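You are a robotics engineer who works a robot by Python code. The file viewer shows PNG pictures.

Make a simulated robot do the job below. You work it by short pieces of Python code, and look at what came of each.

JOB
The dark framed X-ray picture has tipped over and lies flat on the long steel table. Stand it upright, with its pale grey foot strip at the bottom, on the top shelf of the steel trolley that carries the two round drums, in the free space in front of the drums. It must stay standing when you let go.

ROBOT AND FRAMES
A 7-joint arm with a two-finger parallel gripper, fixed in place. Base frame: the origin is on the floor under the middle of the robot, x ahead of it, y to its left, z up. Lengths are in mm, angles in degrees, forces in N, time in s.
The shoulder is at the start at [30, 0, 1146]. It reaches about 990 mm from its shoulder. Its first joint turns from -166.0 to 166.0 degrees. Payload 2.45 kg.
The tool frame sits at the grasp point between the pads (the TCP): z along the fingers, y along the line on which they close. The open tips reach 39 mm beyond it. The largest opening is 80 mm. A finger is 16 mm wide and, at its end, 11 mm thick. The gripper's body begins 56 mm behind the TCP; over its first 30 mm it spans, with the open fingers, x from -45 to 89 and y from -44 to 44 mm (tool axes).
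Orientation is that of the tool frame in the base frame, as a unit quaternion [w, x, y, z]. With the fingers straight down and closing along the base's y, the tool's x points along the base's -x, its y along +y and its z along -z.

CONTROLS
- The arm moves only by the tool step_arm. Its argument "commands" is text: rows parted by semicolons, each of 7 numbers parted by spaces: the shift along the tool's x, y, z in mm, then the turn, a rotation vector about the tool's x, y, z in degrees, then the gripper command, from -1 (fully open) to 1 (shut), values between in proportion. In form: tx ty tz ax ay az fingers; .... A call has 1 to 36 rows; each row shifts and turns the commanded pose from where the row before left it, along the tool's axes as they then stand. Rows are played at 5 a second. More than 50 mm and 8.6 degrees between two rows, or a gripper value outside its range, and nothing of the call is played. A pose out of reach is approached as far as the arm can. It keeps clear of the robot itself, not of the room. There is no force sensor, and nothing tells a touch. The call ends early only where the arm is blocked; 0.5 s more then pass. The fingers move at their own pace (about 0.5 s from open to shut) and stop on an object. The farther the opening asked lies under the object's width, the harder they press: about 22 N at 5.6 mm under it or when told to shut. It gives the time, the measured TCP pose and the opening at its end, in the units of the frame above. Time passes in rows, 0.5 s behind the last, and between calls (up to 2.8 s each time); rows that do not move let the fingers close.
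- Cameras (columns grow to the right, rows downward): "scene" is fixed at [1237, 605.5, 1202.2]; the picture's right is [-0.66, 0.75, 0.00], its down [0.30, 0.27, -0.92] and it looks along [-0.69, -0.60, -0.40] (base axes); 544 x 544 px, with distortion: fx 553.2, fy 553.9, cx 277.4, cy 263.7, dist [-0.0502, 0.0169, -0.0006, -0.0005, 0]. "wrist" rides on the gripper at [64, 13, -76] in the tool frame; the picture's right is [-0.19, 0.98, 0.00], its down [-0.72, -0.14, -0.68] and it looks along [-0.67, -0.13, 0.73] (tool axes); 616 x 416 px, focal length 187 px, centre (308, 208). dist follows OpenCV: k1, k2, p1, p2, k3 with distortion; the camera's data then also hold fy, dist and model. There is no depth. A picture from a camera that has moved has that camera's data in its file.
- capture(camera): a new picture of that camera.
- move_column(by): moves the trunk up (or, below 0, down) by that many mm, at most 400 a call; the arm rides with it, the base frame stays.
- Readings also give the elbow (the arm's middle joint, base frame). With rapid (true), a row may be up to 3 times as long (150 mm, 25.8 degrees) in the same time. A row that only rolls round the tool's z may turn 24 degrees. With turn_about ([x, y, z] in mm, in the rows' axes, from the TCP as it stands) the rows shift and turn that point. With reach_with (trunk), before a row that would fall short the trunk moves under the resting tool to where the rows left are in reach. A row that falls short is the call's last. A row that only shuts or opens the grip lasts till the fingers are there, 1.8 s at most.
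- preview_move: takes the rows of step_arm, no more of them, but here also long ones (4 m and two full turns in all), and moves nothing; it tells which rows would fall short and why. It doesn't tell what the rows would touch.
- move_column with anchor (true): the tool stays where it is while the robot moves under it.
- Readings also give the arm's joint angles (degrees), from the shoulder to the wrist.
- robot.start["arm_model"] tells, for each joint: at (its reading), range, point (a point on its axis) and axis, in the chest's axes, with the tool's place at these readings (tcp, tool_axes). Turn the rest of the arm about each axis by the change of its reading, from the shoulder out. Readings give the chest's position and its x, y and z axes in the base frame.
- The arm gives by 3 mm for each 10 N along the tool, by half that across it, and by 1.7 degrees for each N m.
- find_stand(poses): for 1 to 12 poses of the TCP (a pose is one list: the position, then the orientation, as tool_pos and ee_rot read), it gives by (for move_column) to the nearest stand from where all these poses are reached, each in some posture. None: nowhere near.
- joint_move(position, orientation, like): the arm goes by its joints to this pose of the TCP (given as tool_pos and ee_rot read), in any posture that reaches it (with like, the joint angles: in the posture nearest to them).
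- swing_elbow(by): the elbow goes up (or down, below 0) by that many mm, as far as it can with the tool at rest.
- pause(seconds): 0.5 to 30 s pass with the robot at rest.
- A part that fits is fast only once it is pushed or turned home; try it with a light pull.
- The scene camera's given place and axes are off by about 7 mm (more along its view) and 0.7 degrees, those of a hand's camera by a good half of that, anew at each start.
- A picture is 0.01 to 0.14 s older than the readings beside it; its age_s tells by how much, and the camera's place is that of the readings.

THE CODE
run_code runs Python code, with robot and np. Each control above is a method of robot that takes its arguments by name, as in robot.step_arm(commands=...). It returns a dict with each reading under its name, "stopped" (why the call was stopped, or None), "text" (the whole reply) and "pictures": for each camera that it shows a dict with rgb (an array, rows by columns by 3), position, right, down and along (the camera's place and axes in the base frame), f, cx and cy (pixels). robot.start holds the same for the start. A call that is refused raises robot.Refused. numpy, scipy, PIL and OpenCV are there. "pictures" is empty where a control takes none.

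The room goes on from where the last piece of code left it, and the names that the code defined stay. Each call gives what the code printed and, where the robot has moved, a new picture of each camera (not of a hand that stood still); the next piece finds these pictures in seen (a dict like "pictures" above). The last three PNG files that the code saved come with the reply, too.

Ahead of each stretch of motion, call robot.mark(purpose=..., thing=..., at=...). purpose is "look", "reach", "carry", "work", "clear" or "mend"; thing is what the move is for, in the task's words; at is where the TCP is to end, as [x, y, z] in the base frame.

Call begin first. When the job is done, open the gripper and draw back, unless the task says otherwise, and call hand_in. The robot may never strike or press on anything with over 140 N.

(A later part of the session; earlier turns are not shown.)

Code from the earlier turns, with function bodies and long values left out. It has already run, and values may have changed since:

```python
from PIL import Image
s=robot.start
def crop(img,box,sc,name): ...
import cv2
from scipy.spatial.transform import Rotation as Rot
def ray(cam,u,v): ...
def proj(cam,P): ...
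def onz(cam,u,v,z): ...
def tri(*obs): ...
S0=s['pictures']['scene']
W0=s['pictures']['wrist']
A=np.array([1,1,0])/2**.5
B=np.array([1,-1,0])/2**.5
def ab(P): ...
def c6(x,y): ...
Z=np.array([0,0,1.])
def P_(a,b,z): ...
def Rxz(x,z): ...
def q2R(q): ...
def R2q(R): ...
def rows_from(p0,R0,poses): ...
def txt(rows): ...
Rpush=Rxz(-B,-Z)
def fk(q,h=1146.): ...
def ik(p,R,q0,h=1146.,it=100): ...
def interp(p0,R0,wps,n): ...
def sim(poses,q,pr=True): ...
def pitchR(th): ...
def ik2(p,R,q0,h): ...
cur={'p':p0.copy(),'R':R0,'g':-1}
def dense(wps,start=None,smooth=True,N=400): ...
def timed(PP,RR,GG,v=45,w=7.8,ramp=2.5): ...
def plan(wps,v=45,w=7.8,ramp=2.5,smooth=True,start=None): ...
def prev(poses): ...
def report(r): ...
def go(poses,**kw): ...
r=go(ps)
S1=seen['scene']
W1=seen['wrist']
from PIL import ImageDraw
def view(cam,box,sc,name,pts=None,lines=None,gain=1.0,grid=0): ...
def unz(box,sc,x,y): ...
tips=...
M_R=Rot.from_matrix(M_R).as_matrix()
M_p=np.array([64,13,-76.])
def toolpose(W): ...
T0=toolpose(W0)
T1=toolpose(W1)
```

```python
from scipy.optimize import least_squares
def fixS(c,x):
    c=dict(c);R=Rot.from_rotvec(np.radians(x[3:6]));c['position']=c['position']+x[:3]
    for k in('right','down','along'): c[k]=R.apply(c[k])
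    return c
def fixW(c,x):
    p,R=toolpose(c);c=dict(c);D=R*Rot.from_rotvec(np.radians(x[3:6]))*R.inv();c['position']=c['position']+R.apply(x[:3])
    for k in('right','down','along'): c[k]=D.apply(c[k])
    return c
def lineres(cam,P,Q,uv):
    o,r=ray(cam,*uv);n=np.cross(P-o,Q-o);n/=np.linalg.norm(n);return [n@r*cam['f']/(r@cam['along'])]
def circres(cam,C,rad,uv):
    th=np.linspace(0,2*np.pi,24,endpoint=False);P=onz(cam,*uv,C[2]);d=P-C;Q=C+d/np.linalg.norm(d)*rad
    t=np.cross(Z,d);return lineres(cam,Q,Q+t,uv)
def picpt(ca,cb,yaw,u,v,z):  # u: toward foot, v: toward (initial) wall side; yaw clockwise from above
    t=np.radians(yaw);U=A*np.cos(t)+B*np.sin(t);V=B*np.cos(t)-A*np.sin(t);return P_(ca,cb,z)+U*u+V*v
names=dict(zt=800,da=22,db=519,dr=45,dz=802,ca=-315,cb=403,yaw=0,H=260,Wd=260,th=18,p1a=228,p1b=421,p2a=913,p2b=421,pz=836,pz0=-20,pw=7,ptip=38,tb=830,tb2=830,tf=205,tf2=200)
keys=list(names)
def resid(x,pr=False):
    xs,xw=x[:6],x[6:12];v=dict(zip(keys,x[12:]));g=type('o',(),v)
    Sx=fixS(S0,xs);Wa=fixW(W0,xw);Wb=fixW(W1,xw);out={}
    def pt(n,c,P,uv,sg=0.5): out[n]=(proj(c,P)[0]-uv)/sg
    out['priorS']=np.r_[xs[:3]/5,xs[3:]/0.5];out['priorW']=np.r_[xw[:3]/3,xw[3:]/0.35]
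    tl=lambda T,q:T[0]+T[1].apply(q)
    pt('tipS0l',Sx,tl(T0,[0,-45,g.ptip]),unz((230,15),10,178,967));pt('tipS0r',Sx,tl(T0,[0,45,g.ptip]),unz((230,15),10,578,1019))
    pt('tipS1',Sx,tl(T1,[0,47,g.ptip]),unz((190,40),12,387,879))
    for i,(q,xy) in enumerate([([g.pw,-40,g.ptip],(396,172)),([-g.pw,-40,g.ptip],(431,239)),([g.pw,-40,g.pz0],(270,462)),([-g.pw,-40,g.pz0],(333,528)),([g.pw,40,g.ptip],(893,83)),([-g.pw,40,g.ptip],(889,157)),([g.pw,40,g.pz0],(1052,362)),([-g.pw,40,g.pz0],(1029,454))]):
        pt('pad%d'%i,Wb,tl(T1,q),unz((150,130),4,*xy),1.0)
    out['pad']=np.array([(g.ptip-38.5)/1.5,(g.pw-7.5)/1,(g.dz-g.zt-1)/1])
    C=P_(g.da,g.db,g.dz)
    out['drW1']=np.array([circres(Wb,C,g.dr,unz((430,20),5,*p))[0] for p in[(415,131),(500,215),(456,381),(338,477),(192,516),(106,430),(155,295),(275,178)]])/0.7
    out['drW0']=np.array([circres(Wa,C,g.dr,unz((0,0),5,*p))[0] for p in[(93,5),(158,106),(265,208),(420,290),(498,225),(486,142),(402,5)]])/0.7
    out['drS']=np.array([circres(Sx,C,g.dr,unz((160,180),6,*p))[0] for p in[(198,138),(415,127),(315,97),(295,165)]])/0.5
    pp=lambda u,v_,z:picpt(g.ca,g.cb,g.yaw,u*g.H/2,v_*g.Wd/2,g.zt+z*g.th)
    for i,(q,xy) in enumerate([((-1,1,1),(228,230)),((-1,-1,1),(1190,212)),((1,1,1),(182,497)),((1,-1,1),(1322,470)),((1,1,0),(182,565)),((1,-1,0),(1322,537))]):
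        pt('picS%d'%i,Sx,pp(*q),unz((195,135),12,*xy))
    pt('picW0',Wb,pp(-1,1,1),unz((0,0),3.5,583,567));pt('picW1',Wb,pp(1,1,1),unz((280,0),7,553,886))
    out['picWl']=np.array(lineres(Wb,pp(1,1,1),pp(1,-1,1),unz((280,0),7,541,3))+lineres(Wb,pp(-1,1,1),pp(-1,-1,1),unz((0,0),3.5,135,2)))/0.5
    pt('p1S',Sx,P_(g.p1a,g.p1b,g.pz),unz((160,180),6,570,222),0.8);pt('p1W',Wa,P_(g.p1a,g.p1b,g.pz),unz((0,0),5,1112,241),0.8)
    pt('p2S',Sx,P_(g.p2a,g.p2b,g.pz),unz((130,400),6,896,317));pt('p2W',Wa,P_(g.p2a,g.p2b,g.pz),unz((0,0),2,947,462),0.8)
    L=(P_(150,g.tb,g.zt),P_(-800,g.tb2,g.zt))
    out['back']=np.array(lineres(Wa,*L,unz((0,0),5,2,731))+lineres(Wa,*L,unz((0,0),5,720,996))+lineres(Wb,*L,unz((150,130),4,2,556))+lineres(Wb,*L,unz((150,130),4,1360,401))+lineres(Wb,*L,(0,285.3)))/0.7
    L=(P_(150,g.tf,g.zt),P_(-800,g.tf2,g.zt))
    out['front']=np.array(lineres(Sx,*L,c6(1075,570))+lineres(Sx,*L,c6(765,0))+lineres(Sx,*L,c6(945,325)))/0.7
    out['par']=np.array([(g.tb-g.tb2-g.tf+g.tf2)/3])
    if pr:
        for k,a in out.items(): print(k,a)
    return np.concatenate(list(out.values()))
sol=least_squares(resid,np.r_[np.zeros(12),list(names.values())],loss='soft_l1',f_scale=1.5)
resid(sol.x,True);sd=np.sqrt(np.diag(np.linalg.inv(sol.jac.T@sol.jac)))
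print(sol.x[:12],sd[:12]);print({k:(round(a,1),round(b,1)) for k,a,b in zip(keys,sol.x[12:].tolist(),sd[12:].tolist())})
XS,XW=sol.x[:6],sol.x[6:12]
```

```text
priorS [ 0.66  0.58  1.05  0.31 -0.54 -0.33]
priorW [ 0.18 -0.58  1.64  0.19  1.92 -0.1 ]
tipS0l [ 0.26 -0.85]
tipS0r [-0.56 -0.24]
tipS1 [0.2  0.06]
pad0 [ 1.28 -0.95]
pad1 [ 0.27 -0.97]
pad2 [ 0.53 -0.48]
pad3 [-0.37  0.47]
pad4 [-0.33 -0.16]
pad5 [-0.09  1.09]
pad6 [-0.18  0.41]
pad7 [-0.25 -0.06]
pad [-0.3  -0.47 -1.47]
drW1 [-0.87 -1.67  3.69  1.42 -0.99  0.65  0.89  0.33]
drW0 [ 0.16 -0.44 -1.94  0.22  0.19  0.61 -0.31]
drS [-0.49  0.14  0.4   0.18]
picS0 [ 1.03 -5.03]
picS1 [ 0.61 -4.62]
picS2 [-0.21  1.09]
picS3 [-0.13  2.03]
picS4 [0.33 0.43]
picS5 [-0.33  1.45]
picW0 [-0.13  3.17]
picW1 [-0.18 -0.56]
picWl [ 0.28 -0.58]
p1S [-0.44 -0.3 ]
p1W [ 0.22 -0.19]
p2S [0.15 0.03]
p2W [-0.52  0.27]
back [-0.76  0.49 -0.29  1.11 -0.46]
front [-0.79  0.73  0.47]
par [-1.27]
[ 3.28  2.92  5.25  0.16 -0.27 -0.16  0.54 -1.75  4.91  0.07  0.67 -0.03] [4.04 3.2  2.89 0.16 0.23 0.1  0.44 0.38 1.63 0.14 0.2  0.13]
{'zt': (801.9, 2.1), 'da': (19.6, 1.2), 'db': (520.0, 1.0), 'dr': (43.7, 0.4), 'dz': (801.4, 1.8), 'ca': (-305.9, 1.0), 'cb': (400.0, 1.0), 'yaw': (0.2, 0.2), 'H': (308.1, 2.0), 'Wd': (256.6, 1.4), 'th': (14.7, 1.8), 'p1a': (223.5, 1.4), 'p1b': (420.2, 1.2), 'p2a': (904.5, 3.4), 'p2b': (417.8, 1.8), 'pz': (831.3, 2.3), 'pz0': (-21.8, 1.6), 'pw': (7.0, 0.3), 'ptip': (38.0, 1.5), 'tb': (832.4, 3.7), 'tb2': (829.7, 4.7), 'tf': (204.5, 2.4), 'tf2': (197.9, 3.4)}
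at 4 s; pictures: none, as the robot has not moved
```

```python
import inspect
names2=dict(names);names2['th2']=12;keys=list(names2)
_picpt=picpt
def resid2(x,pr=False):
    global picpt
    v=dict(zip(keys,x[12:]))
    def pp2(ca,cb,yaw,u,vv,z):
        if u<0: z=v['zt']+v['th2']
        return _picpt(ca,cb,yaw,u,vv,z)
    picpt=pp2
    try: return resid(x,pr)
    finally: picpt=_picpt
sol=least_squares(resid2,np.r_[np.zeros(12),list(names2.values())],loss='soft_l1',f_scale=1.5)
resid2(sol.x,True);sd=np.sqrt(np.diag(np.linalg.inv(sol.jac.T@sol.jac)))
print(sol.x[:12],sd[:12]);print({k:(round(a,1),round(b,1)) for k,a,b in zip(keys,sol.x[12:].tolist(),sd[12:].tolist())})
XS,XW=sol.x[:6],sol.x[6:12]
Sx=fixS(S1,XS);Wb=fixW(W1,XW)
for z in(820,827,835): print(ab(onz(Sx,*unz((195,135),12,1070,113),z)),ab(onz(Sx,*unz((195,135),12,975,113),z)),ab(onz(Sx,*unz((195,135),12,1070,215),802)))
for xy in[(490,893),(553,886),(455,3),(541,3),(612,3),(615,700)]: print(ab(onz(Wb,*unz((280,0),7,*xy),820)))
view(Wb,(320,80,390,150),16,'a.png',gain=1.4)
view(Wb,(135,125,205,195),16,'b.png',gain=1.4)
g=S1['rgb'].astype(float).mean(2);print(g[148:192,225:295:8].round(0))
```

```text
priorS [ 0.19  0.45  1.63  0.39 -0.96 -0.24]
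priorW [ 0.19 -0.54  1.74  0.31  1.73  0.06]
tipS0l [ 0.19 -0.59]
tipS0r [-0.55  0.13]
tipS1 [ 0.48 -0.89]
pad0 [ 1.22 -0.91]
pad1 [ 0.25 -0.93]
pad2 [ 0.5  -0.46]
pad3 [-0.37  0.45]
pad4 [-0.23 -0.2 ]
pad5 [0.02 1.06]
pad6 [-0.21  0.42]
pad7 [-0.26 -0.07]
pad [-0.24 -0.47 -0.99]
drW1 [-0.81 -1.52  3.86  1.59 -0.91  0.55  0.78  0.29]
drW0 [ 0.32 -0.35 -1.95  0.04  0.08  0.61 -0.15]
drS [-0.4   0.05  0.26  0.1 ]
picS0 [0.63 0.03]
picS1 [-0.67 -0.11]
picS2 [-0.26 -0.08]
picS3 [0.37 0.21]
picS4 [0.37 0.46]
picS5 [0.17 0.81]
picW0 [-0.53  0.49]
picW1 [0.73 0.24]
picWl [ 0.64 -0.5 ]
p1S [-0.25 -0.62]
p1W [ 0.2  -0.09]
p2S [0.07 0.07]
p2W [-0.37 -0.15]
back [-0.71  0.36 -0.24  0.99 -0.34]
front [-0.67  0.53  0.46]
par [-0.91]
[ 0.93  2.24  8.17  0.19 -0.48 -0.12  0.58 -1.62  5.23  0.11  0.61  0.02] [3.73 3.05 2.86 0.14 0.19 0.1  0.43 0.36 1.63 0.13 0.18 0.13]
{'zt': (800.8, 2.0), 'da': (19.4, 1.1), 'db': (520.5, 0.9), 'dr': (43.7, 0.4), 'dz': (800.8, 1.8), 'ca': (-311.8, 1.3), 'cb': (401.3, 1.1), 'yaw': (-0.2, 0.2), 'H': (319.1, 2.5), 'Wd': (257.2, 1.4), 'th': (16.4, 1.3), 'p1a': (223.8, 1.4), 'p1b': (420.4, 1.1), 'p2a': (902.4, 3.2), 'p2b': (417.7, 1.6), 'pz': (831.9, 2.3), 'pz0': (-21.6, 1.6), 'pw': (7.0, 0.3), 'ptip': (38.1, 1.5), 'tb': (834.1, 3.3), 'tb2': (832.0, 4.3), 'tf': (205.3, 2.2), 'tf2': (200.5, 3.2), 'th2': (3.1, 2.0)}
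[-523.66  300.54  820.  ] [-525.78  326.74  820.  ] [-478.05  304.12  802.  ]
[-490.87  303.14  827.  ] [-492.95  328.87  827.  ] [-478.05  304.12  802.  ]
[-453.39  306.11  835.  ] [-455.43  331.31  835.  ] [-478.05  304.12  802.  ]
[-165.3   527.06  820.  ]
[-152.94  528.13  820.  ]
[-164.14  405.33  820.  ]
[-152.47  407.66  820.  ]
[-142.85  409.59  820.  ]
[-141.28  497.    820.  ]
[[103. 111. 110. 142. 145. 118.  89.  75. 131.]
 [105. 109. 112. 142. 143. 113.  94.  71. 129.]
 [107. 110. 109. 143. 139. 106.  99.  69. 125.]
 [111. 116. 118. 146. 142. 105.  97.  61. 120.]
 [117. 122. 124. 144. 141. 106.  93.  76. 114.]
 [116. 120. 109. 116. 110. 100.  93.  94. 114.]
 [ 96.  95.  93.  97. 101. 100.  98. 103. 120.]
 [ 94.  93.  96. 101. 105. 102. 103. 106. 119.]
 [ 96.  96.  98. 102. 107. 107. 109. 109. 120.]
 [ 99.  99. 101. 104. 110. 110. 112. 112. 121.]
 [100. 101. 101. 105. 111. 110. 113. 114. 120.]
 [ 99. 101. 102. 104. 111. 111. 113. 114. 121.]
 [ 99. 101. 100. 106. 110. 111. 112. 115. 121.]
 [ 98. 100. 101. 105. 110. 110. 111. 114. 120.]
 [ 97.  99. 101. 106. 109. 111. 110. 115. 121.]
 [ 98.  99. 100. 104. 110. 110. 112. 116. 118.]
 [ 97. 100. 101. 106. 109. 110. 113. 115. 119.]
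 [ 97.  99. 101. 103. 109. 110. 112. 115. 118.]
 [ 96.  99. 101. 103. 109. 110. 112. 116. 119.]
 [ 97.  99. 101. 105. 109. 111. 111. 115. 118.]
 [ 98.  99. 100. 106. 108. 110. 111. 116. 118.]
 [ 97.  99. 101. 105. 107. 110. 112. 116. 119.]
 [ 97. 100. 100. 105. 107. 110. 113. 115. 119.]
 [ 97. 100. 100. 105. 108. 109. 113. 114. 116.]
 [ 98. 100. 100. 105. 110. 108. 113. 119. 129.]
 [104. 105. 106. 117. 131. 133. 137. 146. 156.]
 [129. 132. 139. 146. 150. 139. 131. 122. 114.]
 [140. 128. 115. 104.  95.  83.  76.  71.  65.]
 [ 86.  78.  71.  64.  60.  57.  57.  55.  51.]
 [ 65.  64.  61.  57.  57.  55.  56.  55.  52.]
 [ 59.  60.  59.  56.  56.  54.  54.  53.  50.]
 [ 56.  57.  56.  52.  54.  54.  47.  44.  44.]
 [ 52.  53.  49.  42.  45.  61.  66.  56.  53.]
 [ 43.  67.  73.  49.  56.  67.  91.  69.  68.]
 [ 53.  83.  87.  60.  68.  73.  72.  73.  78.]
 [ 69.  89.  71.  72.  75.  79.  79.  81.  82.]
 [ 78.  81.  80.  82.  82.  83.  85.  86.  85.]
 [ 82.  82.  85.  87.  85.  86.  96. 100. 103.]
 [ 86.  87.  92.  99.  97.  99. 109. 122. 129.]
 [ 96.  99. 110. 121. 122. 119. 130. 143. 149.]
 [106. 119. 125. 136. 142. 129. 130. 151. 152.]
 [105. 130. 135. 140. 148. 131. 126. 145. 154.]
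 [108. 133. 137. 143. 150. 123. 105. 124. 146.]
 [115. 135. 140. 147. 150. 122. 104. 112. 143.]]
at 4 s; pictures: a.png, b.png
```

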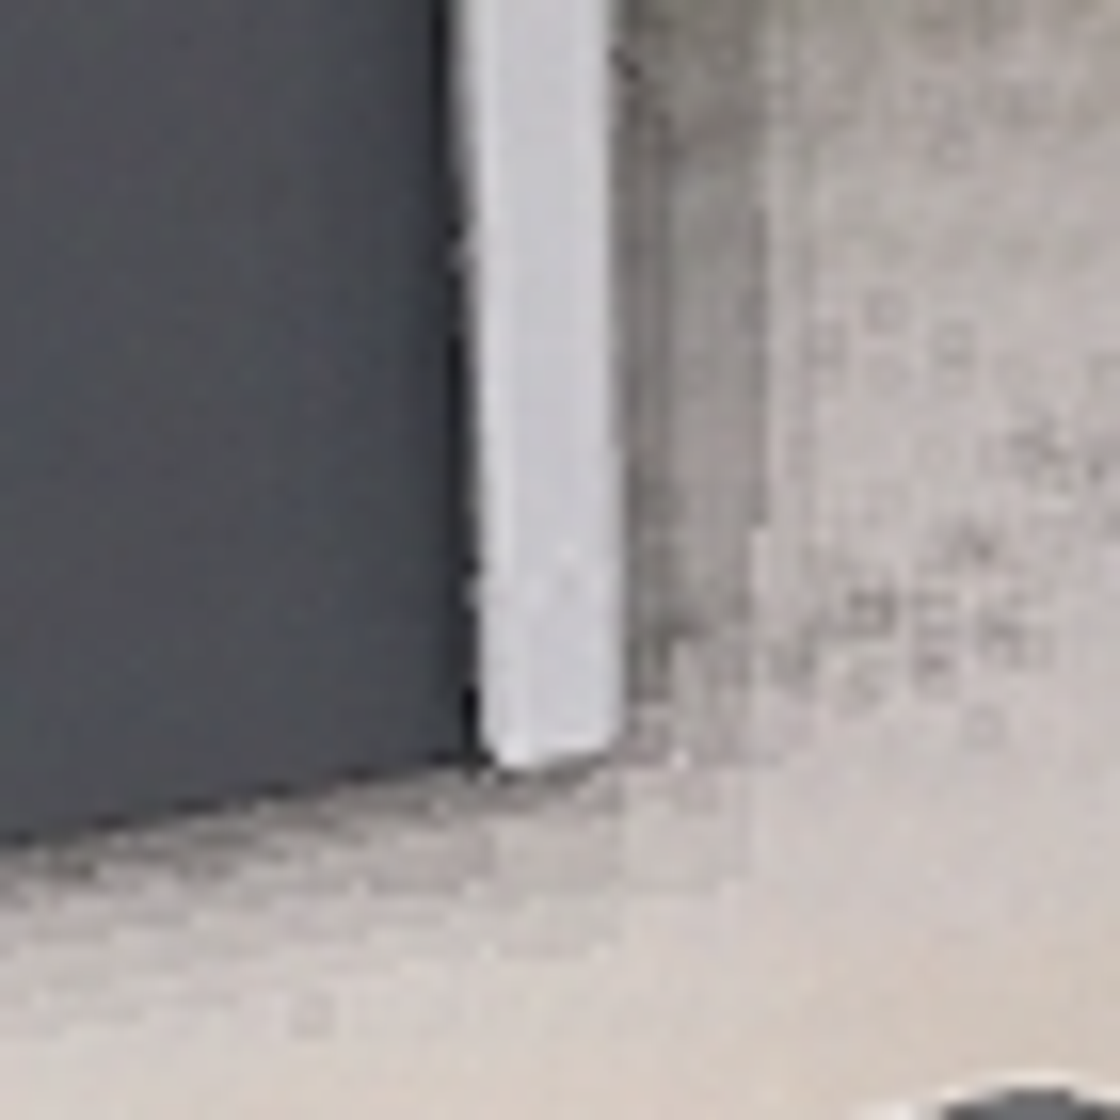

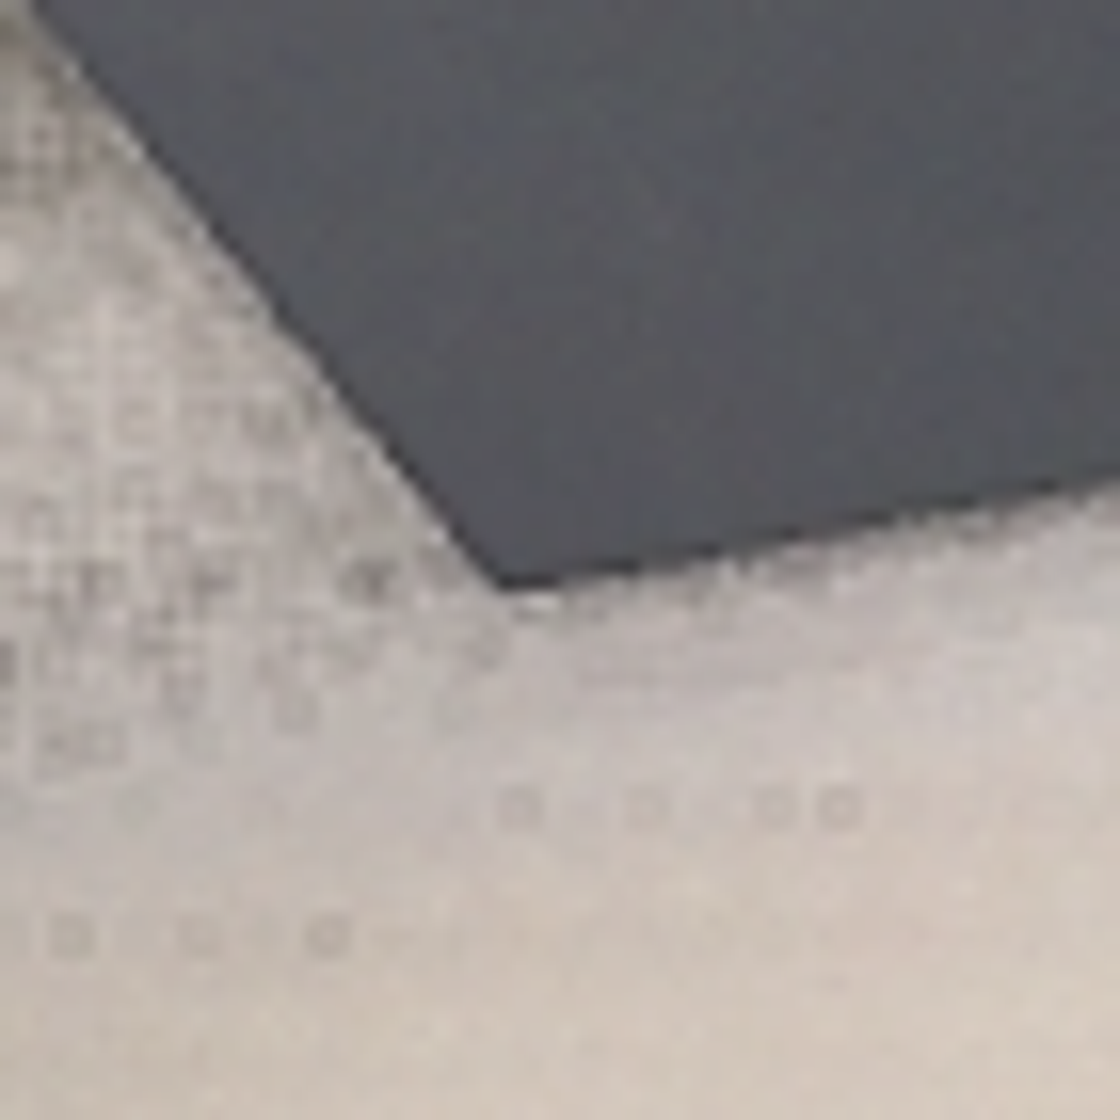

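```python
from scipy.optimize import minimize, linprog
def D2(t): t=np.radians(t);return np.array([np.cos(t),np.sin(t)]),np.array([-np.sin(t),np.cos(t)])
HH,HW=159.5,128.5;EDGE=203.
def support(c,th,com):
    U,V=D2(th);C=[c+U*u+V*v for u,v in[(HH,HW),(HH,-HW),(-HH,-HW),(-HH,HW)]];out=[]
    for i in range(4):
        p,q=C[i],C[(i+1)%4]
        if p[1]>=EDGE: out.append(p)
        if (p[1]-EDGE)*(q[1]-EDGE)<0 and i in(0,2): out.append(p+(q-p)*(EDGE-p[1])/(q[1]-p[1]))
    S=np.array(out);M=np.vstack([np.ones(len(S)),(S-(c+U*com)).T]);w=np.linalg.pinv(M)@[1,0,0];w=np.clip(w,0,None);return S,w/w.sum()
def simpush(u0,com,phi,r,c0=(-312,401.3),bend=250):
    # outer finger follows the circle that a rigid push of radius r would give; sticking single contact, minimum power
    c=np.array(c0,float);th=0;U,V=D2(0);cor=c+r*D2(phi)[0];F0=c+U*u0+V*HW;out=[]
    for k in range(1,200):
        t=k*0.5;Uk,Vk=D2(t);F=cor+Uk*(F0-cor)[0]+Vk*(F0-cor)[1]
        U,V=D2(th);Fp=c+U*u0+V*HW;dF=F-Fp;S,w=support(c,th,com)
        pw=lambda o:(w*np.linalg.norm(dF+o[0]/100*np.stack([-(S-Fp)[:,1],(S-Fp)[:,0]],1),axis=1)).sum()
        o=minimize(pw,[0.5],method='Nelder-Mead').x[0]/100;th+=np.degrees(o);U,V=D2(th);c=F-U*u0-V*HW
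        vel=dF+o*np.stack([-(S-Fp)[:,1],(S-Fp)[:,0]],1);f=(w[:,None]*vel/np.linalg.norm(vel,axis=1)[:,None]).sum(0)
        out.append((t,th,*c,np.degrees(np.arctan2(f@U,-f@V))))
        if c[1]<bend:break
    return np.array(out)
for com in(0,30,60):
  for phi,r in((5,240),(5,200),(0,260)):
    o=simpush(-138,com,phi,r);print(com,phi,r,o[len(o)//3],o[-1])
def grasp(c,th,sv,ob,depth,z=803):
    U,V=D2(th);E=np.array(c)-U*HH-V*sv;f=U*np.cos(np.radians(ob))+V*np.sin(np.radians(ob));T=E+f*(depth-39)
    fz=P_(f[0],f[1],0);return P_(T[0],T[1],z),Rxz(np.cross(-Z,fz),fz),E+f*depth
for th,c in((35,(-255,255)),(45,(-230,255))):
  for ob in(0,10,20,30):
    p,R,tip=grasp(c,th,40,ob,55)
    for h in(1146,1266,1346):
        q,e=ik2(p-R.apply([0,0,70]),R,[145,80,0,110,80,90,75],h);q2,e2=ik2(p,R,q,h);print(th,ob,h,tip,q,round(e,3),q2,round(e2,3))
```

```text
0 5 240 [  13.5    13.12 -301.13  344.97    3.78] [  39.5    38.01 -244.45  249.1    13.99]
0 5 200 [  15.     13.17 -303.6   345.07    2.84] [  44.     38.23 -244.58  248.81   15.46]
0 0 260 [  12.5    12.92 -305.14  346.23    0.68] [  37.     38.13 -259.29  248.55   10.82]
30 5 240 [  14.     14.02 -299.81  344.13    4.  ] [  41.     40.72 -239.67  248.65   14.06]
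30 5 200 [  15.5    13.99 -302.45  344.31    3.12] [  45.5    40.83 -239.92  249.03   15.88]
30 0 260 [  13.     13.79 -304.05  345.08    0.88] [  38.     40.15 -256.4   248.27   10.35]
60 5 240 [  14.5    14.83 -298.63  343.07    4.08] [  42.     42.67 -236.57  248.89   13.17]
60 5 200 [  16.     14.73 -301.41  343.35    3.26] [  46.5    42.71 -236.91  249.75   15.26]
60 0 260 [  13.     14.05 -303.63  345.84    0.86] [  38.5    41.41 -254.98  249.01    9.02]
35 0 1146 [-317.66  162.3 ] [138.2   86.88  -0.72  69.04  34.23 110.65 102.65] 0.0 [134.84  83.     0.1   82.82  36.   101.48  98.36] 0.0
35 0 1266 [-317.66  162.3 ] [138.7  107.21   0.09  43.    34.97 115.06 106.62] 0.0 [134.88 101.05   0.17  62.01  36.27 103.69 100.07] 0.0
35 0 1346 [-317.66  162.3 ] [140.79 118.    19.07   6.86  19.96 115.   117.65] 0.28 [-164.    118.     76.29    2.      7.66  115.    125.47] 2.566
35 10 1146 [-323.82  169.64] [141.69  84.96  -0.87  75.41  40.03 105.8  101.79] 0.0 [137.67  82.04   0.17  87.04  42.86  97.92  97.52] 0.0
35 10 1266 [-323.82  169.64] [141.75 103.93  -1.    52.42  41.13 108.86 104.53] 0.0 [137.64  99.74   0.14  67.07  43.09  99.6   99.06] 0.0
35 10 1346 [-323.82  169.64] [144.49 118.    10.52  18.06  33.24 115.   116.52] 0.31 [138.5  114.56   1.77  45.58  42.26 103.87 104.41] 0.0
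35 20 1146 [-331.16  175.8 ] [145.01  83.19  -1.03  82.05  45.96 101.1   99.82] 0.0 [140.33  81.16   0.26  91.59  49.92  94.46  95.7 ] 0.0
35 20 1266 [-331.16  175.8 ] [145.01 101.31  -1.2   61.05  46.79 103.12 101.91] 0.0 [140.31  98.59   0.26  72.32  49.98  95.66  97.11] 0.0
35 20 1346 [-331.16  175.8 ] [145.41 117.95  -0.9   35.75  48.33 108.77 108.76] 0.0 [140.24 112.39   0.21  52.88  50.59  99.31 101.45] 0.0
35 30 1146 [-339.47  180.6 ] [148.12  81.69  -1.2   88.81  52.21  96.78  96.75] 0.0 [142.75  80.43   0.38  96.37  57.34  91.4   92.89] 0.0
35 30 1266 [-339.47  180.6 ] [148.06  99.27  -1.4   69.14  52.91  98.14  98.36] 0.0 [142.77  97.66   0.41  77.61  57.25  92.2   94.19] 0.0
35 30 1346 [-339.47  180.6 ] [148.36 113.63  -1.28  48.55  53.74 101.7  103.55] 0.0 [142.7  110.75   0.39  59.61  57.49  94.9   98.31] 0.0
45 0 1146 [-275.61  152.82] [143.63  82.43  -1.47  85.34  36.91 100.68  96.13] 0.0 [139.98  80.5    0.15  95.85  40.1   92.68  92.46] 0.0
45 0 1266 [-275.61  152.82] [143.62 100.26  -1.68  65.06  37.75 102.69  97.59] 0.0 [139.96  97.75   0.13  77.04  40.14  93.89  93.45] 0.0
45 0 1346 [-275.61  152.82] [144.   115.55  -1.54  42.53  38.94 108.21 102.44] 0.0 [139.92 110.9    0.09  58.91  40.49  97.71  96.66] 0.0
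45 10 1146 [-282.95  158.99] [147.31  81.32  -1.7   90.81  42.8   96.92  94.1 ] 0.0 [143.03  80.06   0.24  99.73  47.02  89.96  90.31] 0.0
45 10 1266 [-282.95  158.99] [147.26  98.8   -1.92  71.42  43.59  98.4   95.33] 0.0 [143.02  97.19   0.24  81.23  46.96  90.89  91.31] 0.0
45 10 1346 [-282.95  158.99] [147.58 112.74  -1.86  51.69  44.42 102.43  99.57] 0.0 [142.98 109.88   0.22  63.98  47.1   94.03  94.63] 0.0
45 20 1146 [-291.26  163.78] [150.8   80.44  -1.96  96.51  48.96  93.45  91.02] 0.0 [145.87  79.79   0.35 103.84  54.27  87.58  87.25] 0.0
45 20 1266 [-291.26  163.78] [150.7   97.67  -2.17  77.77  49.76  94.57  92.07] 0.0 [145.9   96.82   0.38  85.56  54.1   88.28  88.28] 0.0
45 20 1346 [-291.26  163.78] [150.97 110.73  -2.15  59.81  50.36  97.59  95.96] 0.0 [145.86 109.12   0.37  69.01  54.03  90.8   91.71] 0.0
45 30 1146 [-300.26  167.06] [154.14  79.9   -2.14 102.34  55.44  90.45  86.96] 0.0 [148.48  79.77   0.52 108.1   61.9   85.81  83.3 ] 0.0
45 30 1266 [-300.26  167.06] [153.93  96.97  -2.39  83.99  56.32  91.42  87.87] 0.0 [148.53  96.72   0.56  89.93  61.62  86.32  84.41] 0.0
45 30 1346 [-300.26  167.06] [154.13 109.4   -2.4   67.21  56.79  93.73  91.57] 0.0 [148.5  108.68   0.56  73.91  61.37  88.28  87.97] 0.0
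at 4 s; pictures: none, as the robot has not moved
```

```python
tgt=P_(-404,553,858)
ps=plan([(P_(-365,545,915),Rpush,-1),(tgt,Rpush,-1)],v=42)
prev(ps)
robot.mark(purpose='reach',thing='X-ray picture, its far edge',at=[float(v) for v in tgt])
r=go(ps)
```

```text
9 every row is in reach
stopped None t 5.8 ab [-403.19  549.85  855.6 ] err [ 0.81 -3.15 -2.4 ] rot err [-0.11  0.04 -0.28] grip 80.0 q [72.6, 65.3, -20.1, 70.3, 24.5, 48.4, -53.0] chest [0.8, -0.9, 1145.8]
at 6 s; pictures: scene, wrist
```

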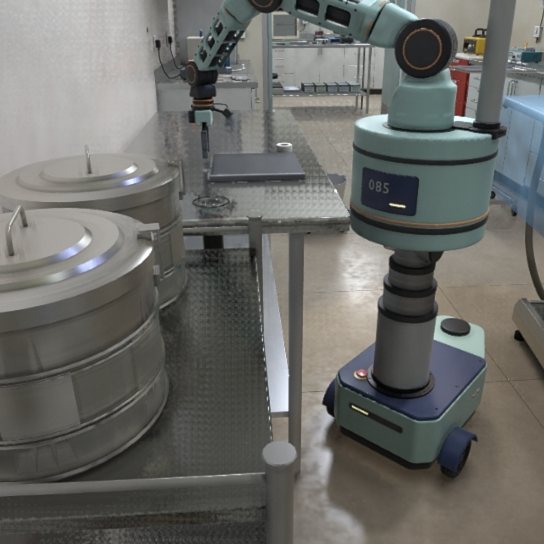

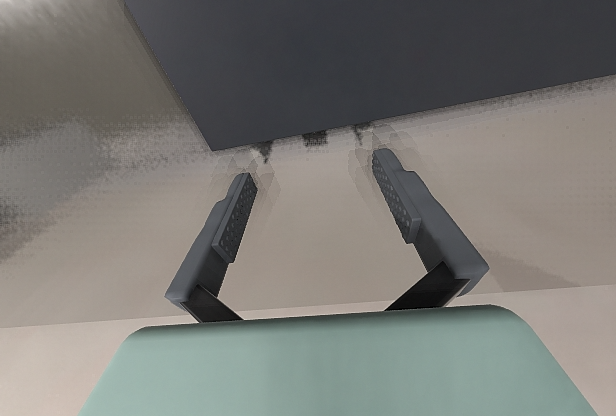

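```python
S2=seen['scene'];W2=seen['wrist'];T2=toolpose(W2);print(ab(T2[0]),np.degrees((T2[1]*Rpush.inv()).as_rotvec()))
Wc=fixW(W2,XW);Sx=fixS(S2,XS)
mir=lambda P,z:np.array([[p[0],p[1],2*z-p[2]] for p in P])
pads=T2[0]+T2[1].apply([[x,y,38.1] for x in(-7,7) for y in(-40,40)])
view(Wc,(190,100,420,200),6,'a.png',pts=np.vstack([pads,mir(pads,800.8)]),gain=1.4)
view(Sx,(180,125,250,215),12,'b.png',pts=np.vstack([pads,mir(pads,800.8)]),gain=1.4)
view(Wc,(110,0,260,170),7,'c.png',gain=1.6)
def edgefit(img,p,q,w=4,n=40):
    from scipy.ndimage import map_coordinates
    g=img.astype(float).mean(2);p=np.array(p,float);q=np.array(q,float);d=(q-p)/np.linalg.norm(q-p);nn=np.array([-d[1],d[0]]);o=np.arange(-w,w+.01,.25);pts=[]
    for t in np.linspace(0,1,n):
        c=p+(q-p)*t;pr=map_coordinates(g,[c[1]+o*nn[1],c[0]+o*nn[0]],order=1);gr=np.abs(pr[4:]-pr[:-4]);k=gr.argmax();lo,hi=max(0,k-3),k+4
        pts.append(c+nn*(gr[lo:hi]*o[2:-2][lo:hi]).sum()/gr[lo:hi].sum())
    pts=np.array(pts,np.float32);vx,vy,x0,y0=cv2.fitLine(pts,cv2.DIST_HUBER,0,.01,.01).ravel();L0=np.array([x0,y0]);dv=np.array([vx,vy])
    return L0+dv*((p-L0)@dv),L0+dv*((q-L0)@dv)
def inter(l1,l2):
    h=lambda l:np.cross([*l[0],1],[*l[1],1]);x=np.cross(h(l1),h(l2));return x[:2]/x[2]
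e1=edgefit(W1['rgb'],(170,160.6),(345,128));t1=edgefit(W1['rgb'],(40,3),(163,157))
e2=edgefit(W2['rgb'],(216,150),(612,74.5));t2=edgefit(W2['rgb'],(126,3),(209,146))
c1,c2=inter(e1,t1),inter(e2,t2);print(c1,c2,e2,t2)
P,er=tri((Wb,*c1),(Wc,*c2));print(ab(P),er)
def plane(c,l):
    o,r1=ray(c,*l[0]);_,r2=ray(c,*l[1]);n=np.cross(r1,r2);return o,n/np.linalg.norm(n)
o,n=plane(Wb,e1)
for uv in e2:
    o2,r2=ray(Wc,*uv);print(ab(o2+r2*((o-o2)@n)/(r2@n)))
```

```text
[-402.91  550.81  856.84] [-0.06  0.04 -0.24]
[165.97 162.44] [211.61 151.29] (array([216.08, 150.44]), array([612.04,  74.71])) (array([124.15,   4.1 ]), array([208.61, 146.23]))
[-465.82  528.95  810.1 ] [0.3, 0.3]
[-437.09  513.56  851.98]
[-277.55  519.94  838.08]
at 6 s; pictures: a.png, b.png, c.png
```

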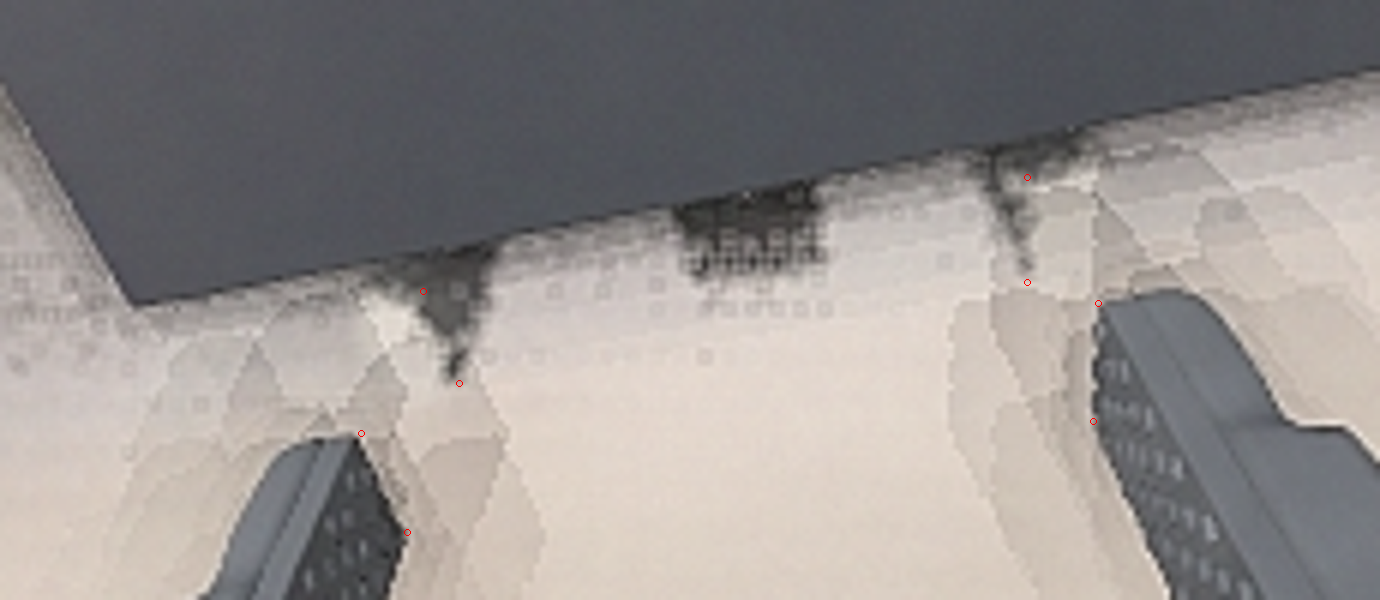

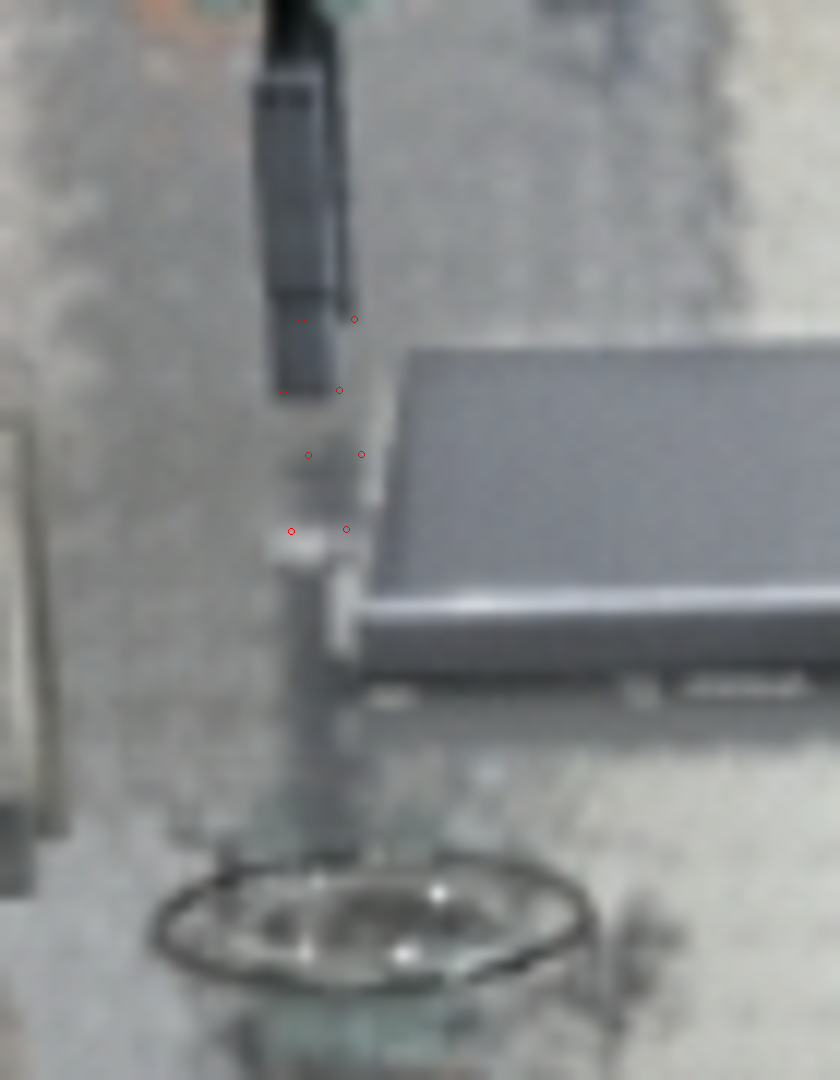

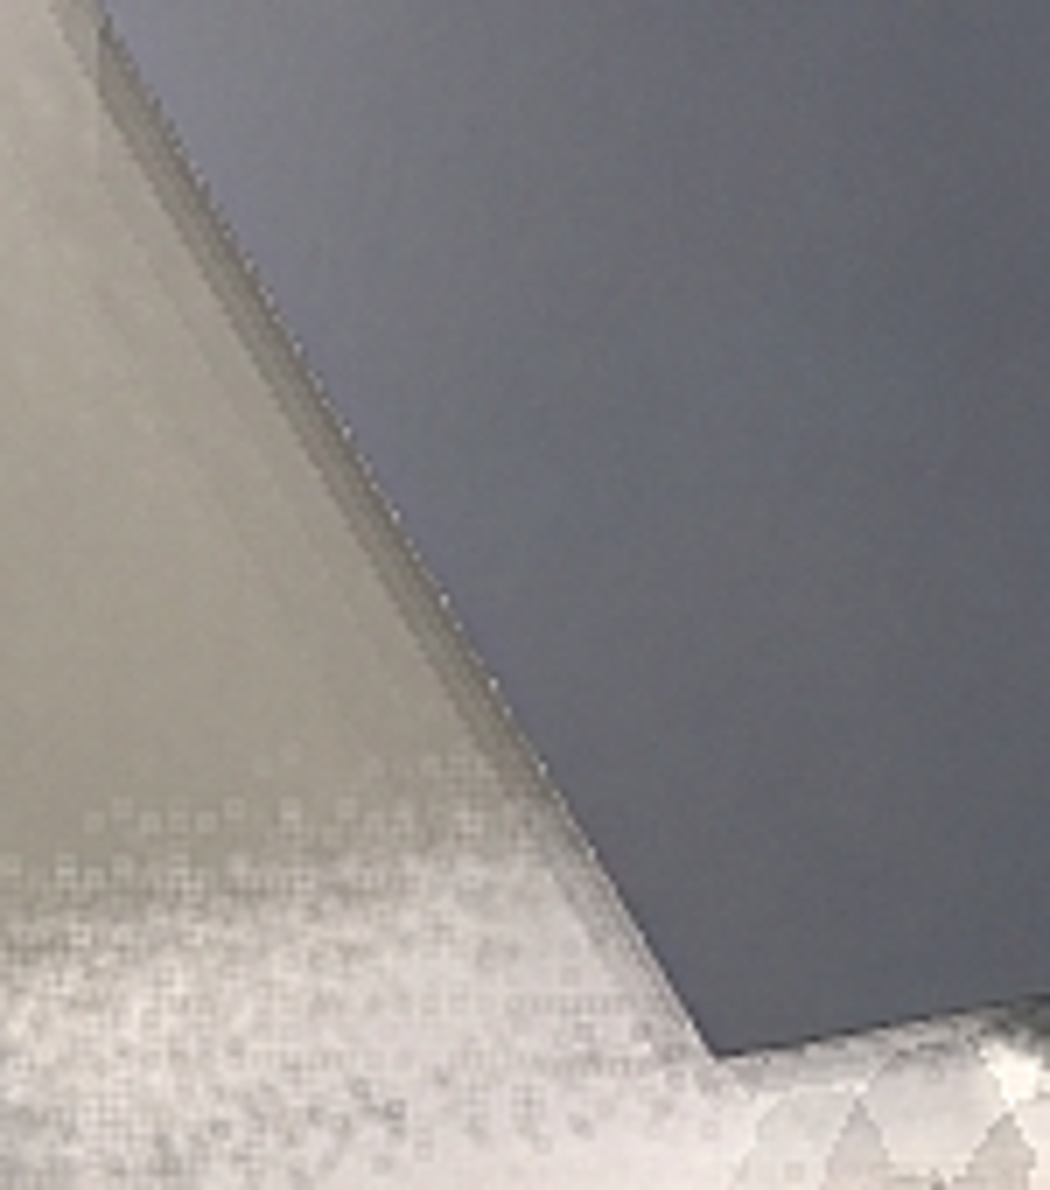

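```python
HH,HW=157.,128.5
c0=np.array([-309,400.5]);cor=c0+240*D2(4)[0];F0=np.array([-401,536.5])
def pushpose(t,z=842):
    U,V=D2(t);d=F0-cor;F=cor+U*d[0]+V*d[1]
    return P_(F[0],F[1],z),Rot.from_rotvec(-Z*np.radians(t))*Rpush,-1
wps=[(P_(-402.5,548,844),Rpush,-1),(P_(-401.5,541,842),Rpush,-1)]+[pushpose(t) for t in np.linspace(0,26,14)]
ps=plan(wps,v=17,w=5,ramp=3,smooth=False)
for p,R,g in ps: print(ab(p))
prev(ps)
robot.mark(purpose='work',thing='X-ray picture: slide and turn it so its top edge overhangs the table',at=[float(v) for v in pushpose(39)[0]])
r=go(ps)
```

```text
[-403.71  552.05  855.33]
[-402.86  549.2   847.37]
[-401.14  537.79  842.  ]
[-405.94  521.62  842.  ]
[-410.57  505.3   842.  ]
[-414.45  488.79  842.  ]
[-417.45  472.09  842.  ]
[-419.71  455.28  842.  ]
[-421.14  438.38  842.  ]
[-421.73  421.43  842.  ]
[-421.56  404.47  842.  ]
[-420.76  390.37  842.  ]
[-419.99  381.94  842.  ]
[-419.74  379.15  842.  ]
14 every row is in reach
stopped None t 9.0 ab [-420.23  376.96  838.4 ] err [-0.5  -2.19 -3.6 ] rot err [0.16 0.03 0.06] grip 79.8 q [81.1, 56.4, -20.7, 96.9, 32.7, 32.9, -50.2] chest [0.2, -1.0, 1145.8]
at 9 s; pictures: scene, wrist
```

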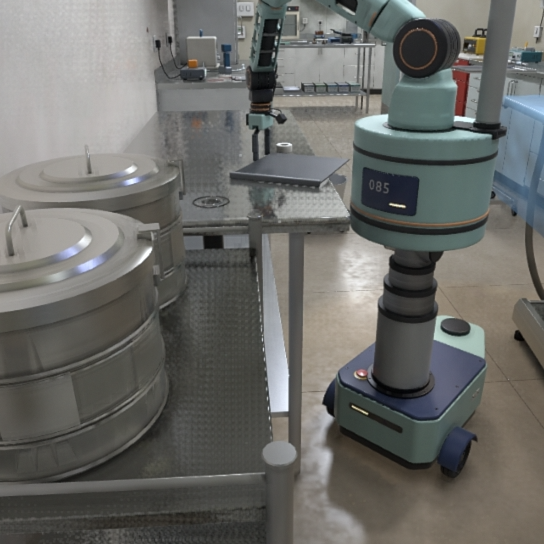

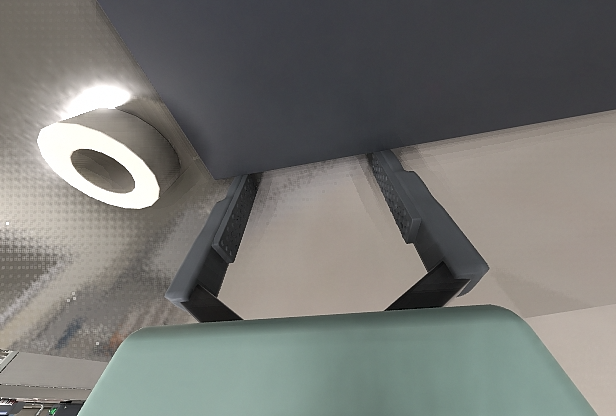

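```python
S3=seen['scene'];W3=seen['wrist'];T3=toolpose(W3);print(ab(T3[0]),ab(cur['p']),np.degrees((T3[1]*cur['R'].inv()).as_rotvec()))
Wd=fixW(W3,XW);Sx=fixS(S3,XS)
e3=edgefit(W3['rgb'],(265,170),(612,111));t3=edgefit(W3['rgb'],(88,3),(212,174));c3=inter(e3,t3)
Pc=ab(onz(Wd,*c3,810));Pe=ab(onz(Wd,*e3[1],812));Pt=ab(onz(Wd,*t3[0],810));print(Pc,Pe,Pt,np.degrees(np.arctan2(*(Pe-Pc)[[1,0]])),np.degrees(np.arctan2(*(Pt-Pc)[[1,0]]))+90)
th=np.degrees(np.arctan2(*(Pe-Pc)[[1,0]]));U,V=D2(th);cc=Pc[:2]+U*HH-V*HW;print(th,cc)
def outline(cc,th):
    pp=lambda u,v,z:picpt(cc[0],cc[1],th,u,v,z)
    return [[pp(-HH,HW,810),pp(HH,HW,817),pp(HH,-HW,817),pp(-HH,-HW,810),pp(-HH,HW,810)],[pp(HH,HW,801),pp(HH,-HW,801)]]
view(Sx,(215,130,365,205),9,'a.png',lines=outline(cc,th),gain=1.3)
view(Sx,(215,130,365,205),9,'c.png',gain=1.3)
view(Wd,(20,60,290,230),5,'b.png')
rim=[(38,139),(60,122),(110,139),(150,173),(160,194),(140,209),(100,203),(55,172)]
for z in(818,822,826):
    Q=np.array([ab(onz(Wd,*uv,z))[:2] for uv in rim]);so=np.linalg.lstsq(np.c_[2*Q,np.ones(len(Q))],(Q**2).sum(1),rcond=None)[0];print(z,so[:2],np.sqrt(so[2]+so[:2]@so[:2]),ab(onz(Sx,*unz((195,135),12,1070,113),z)))
print(np.abs(S3['rgb'][140:152,274:294].astype(int)-S1['rgb'][140:152,274:294]).mean())
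```

```text
[-419.96  376.81  839.01] [-419.74  379.15  842.  ] [-0.02  0.13 -0.17]
[-468.32  341.33  810.  ] [-282.39  430.7   812.  ] [-438.84  268.21  810.  ] 25.67093599674631 21.955949040702237
25.67093599674631 [-271.15  293.53]
818 [-509.96  299.15] 27.76911352267556 [-533.03  299.8   818.  ]
822 [-504.35  300.23] 26.558814132824846 [-514.29  301.28  822.  ]
826 [-498.73  301.31] 25.348514742970465 [-495.55  302.77  826.  ]
2.35
at 9 s; pictures: a.png, c.png, b.png
```

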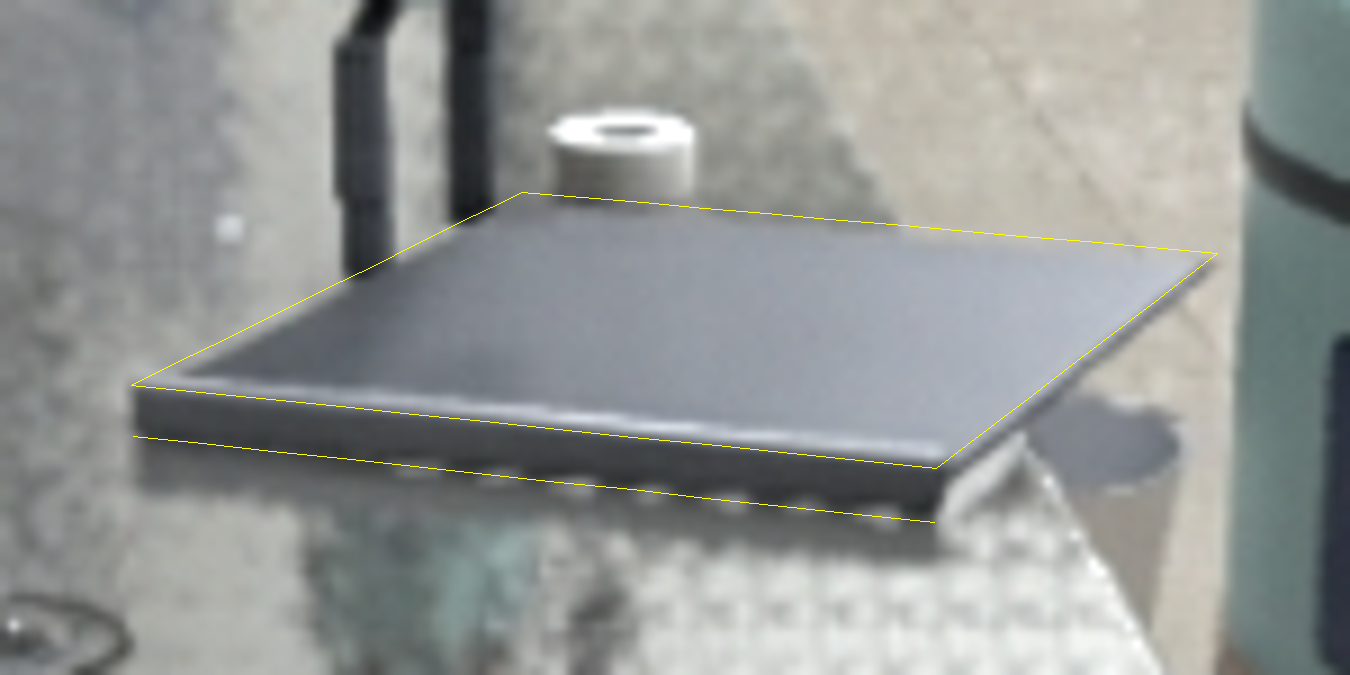

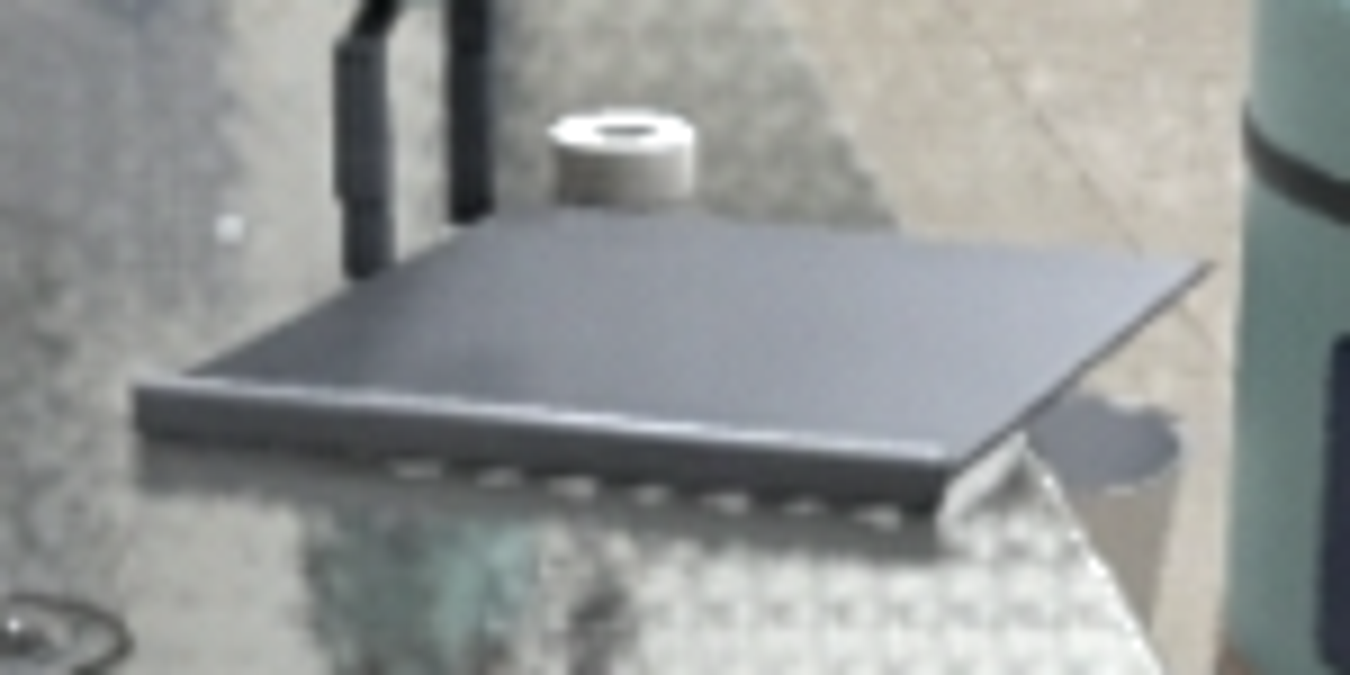

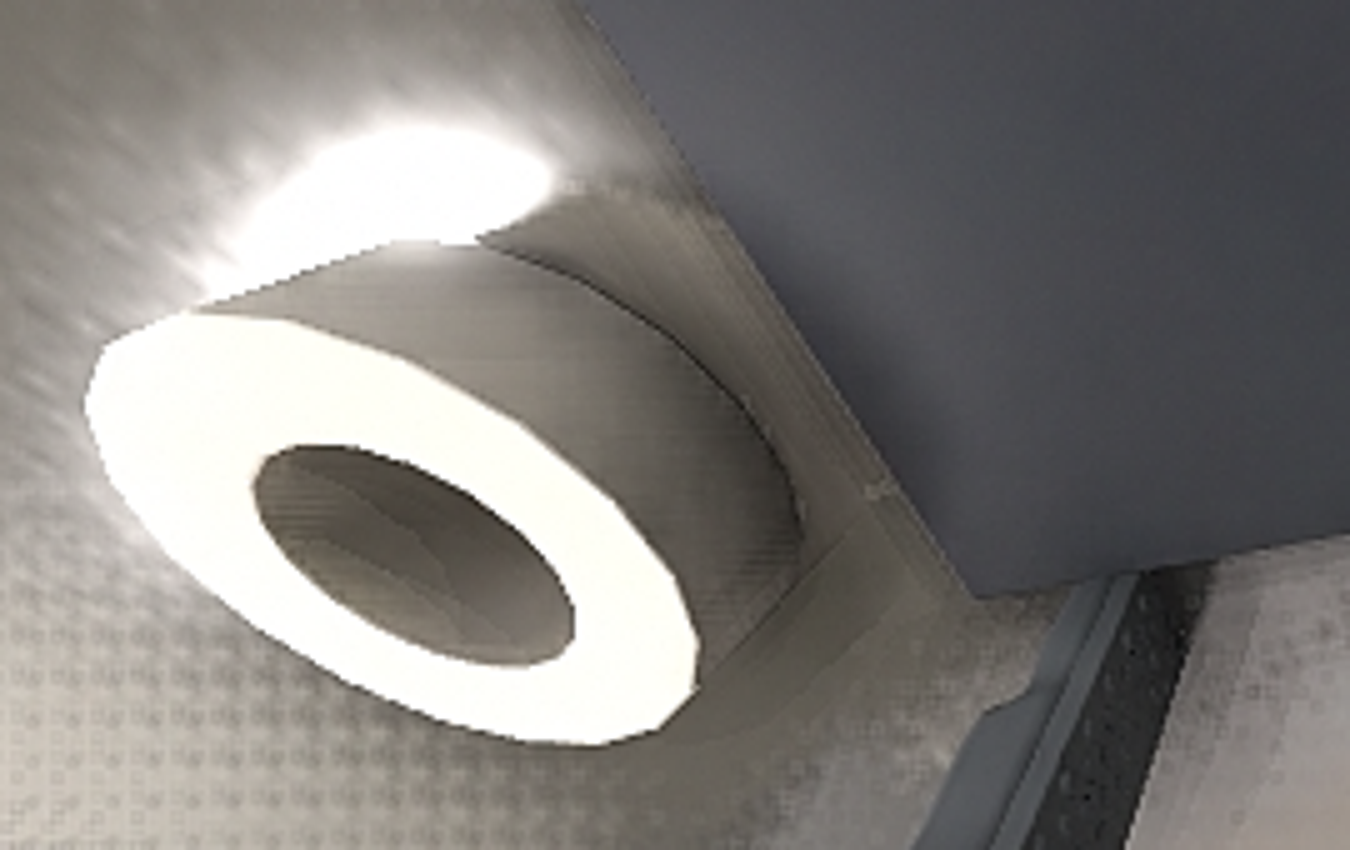

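```python
def rebase(W):
    p,R=toolpose(W);cur['p']=p;cur['R']=R
off=T3[0]-cur['p'];off[2]=0
rebase(W3)
wps=[(pushpose(t,839.7)[0]+off,pushpose(t)[1],-1) for t in np.linspace(28,40,7)]
ps=plan(wps,v=16,w=5,ramp=3,smooth=False)
prev(ps)
r=go(ps)
```

```text
9 every row is in reach
stopped None t 11.0 ab [-400.72  293.38  839.9 ] err [-0.37  0.15  0.2 ] rot err [-0.25  0.07 -0.06] grip 80.1 q [86.1, 51.5, -20.2, 110.3, 39.5, 25.0, -50.7] chest [0.2, -0.9, 1146.4]
at 11 s; pictures: scene, wrist
```

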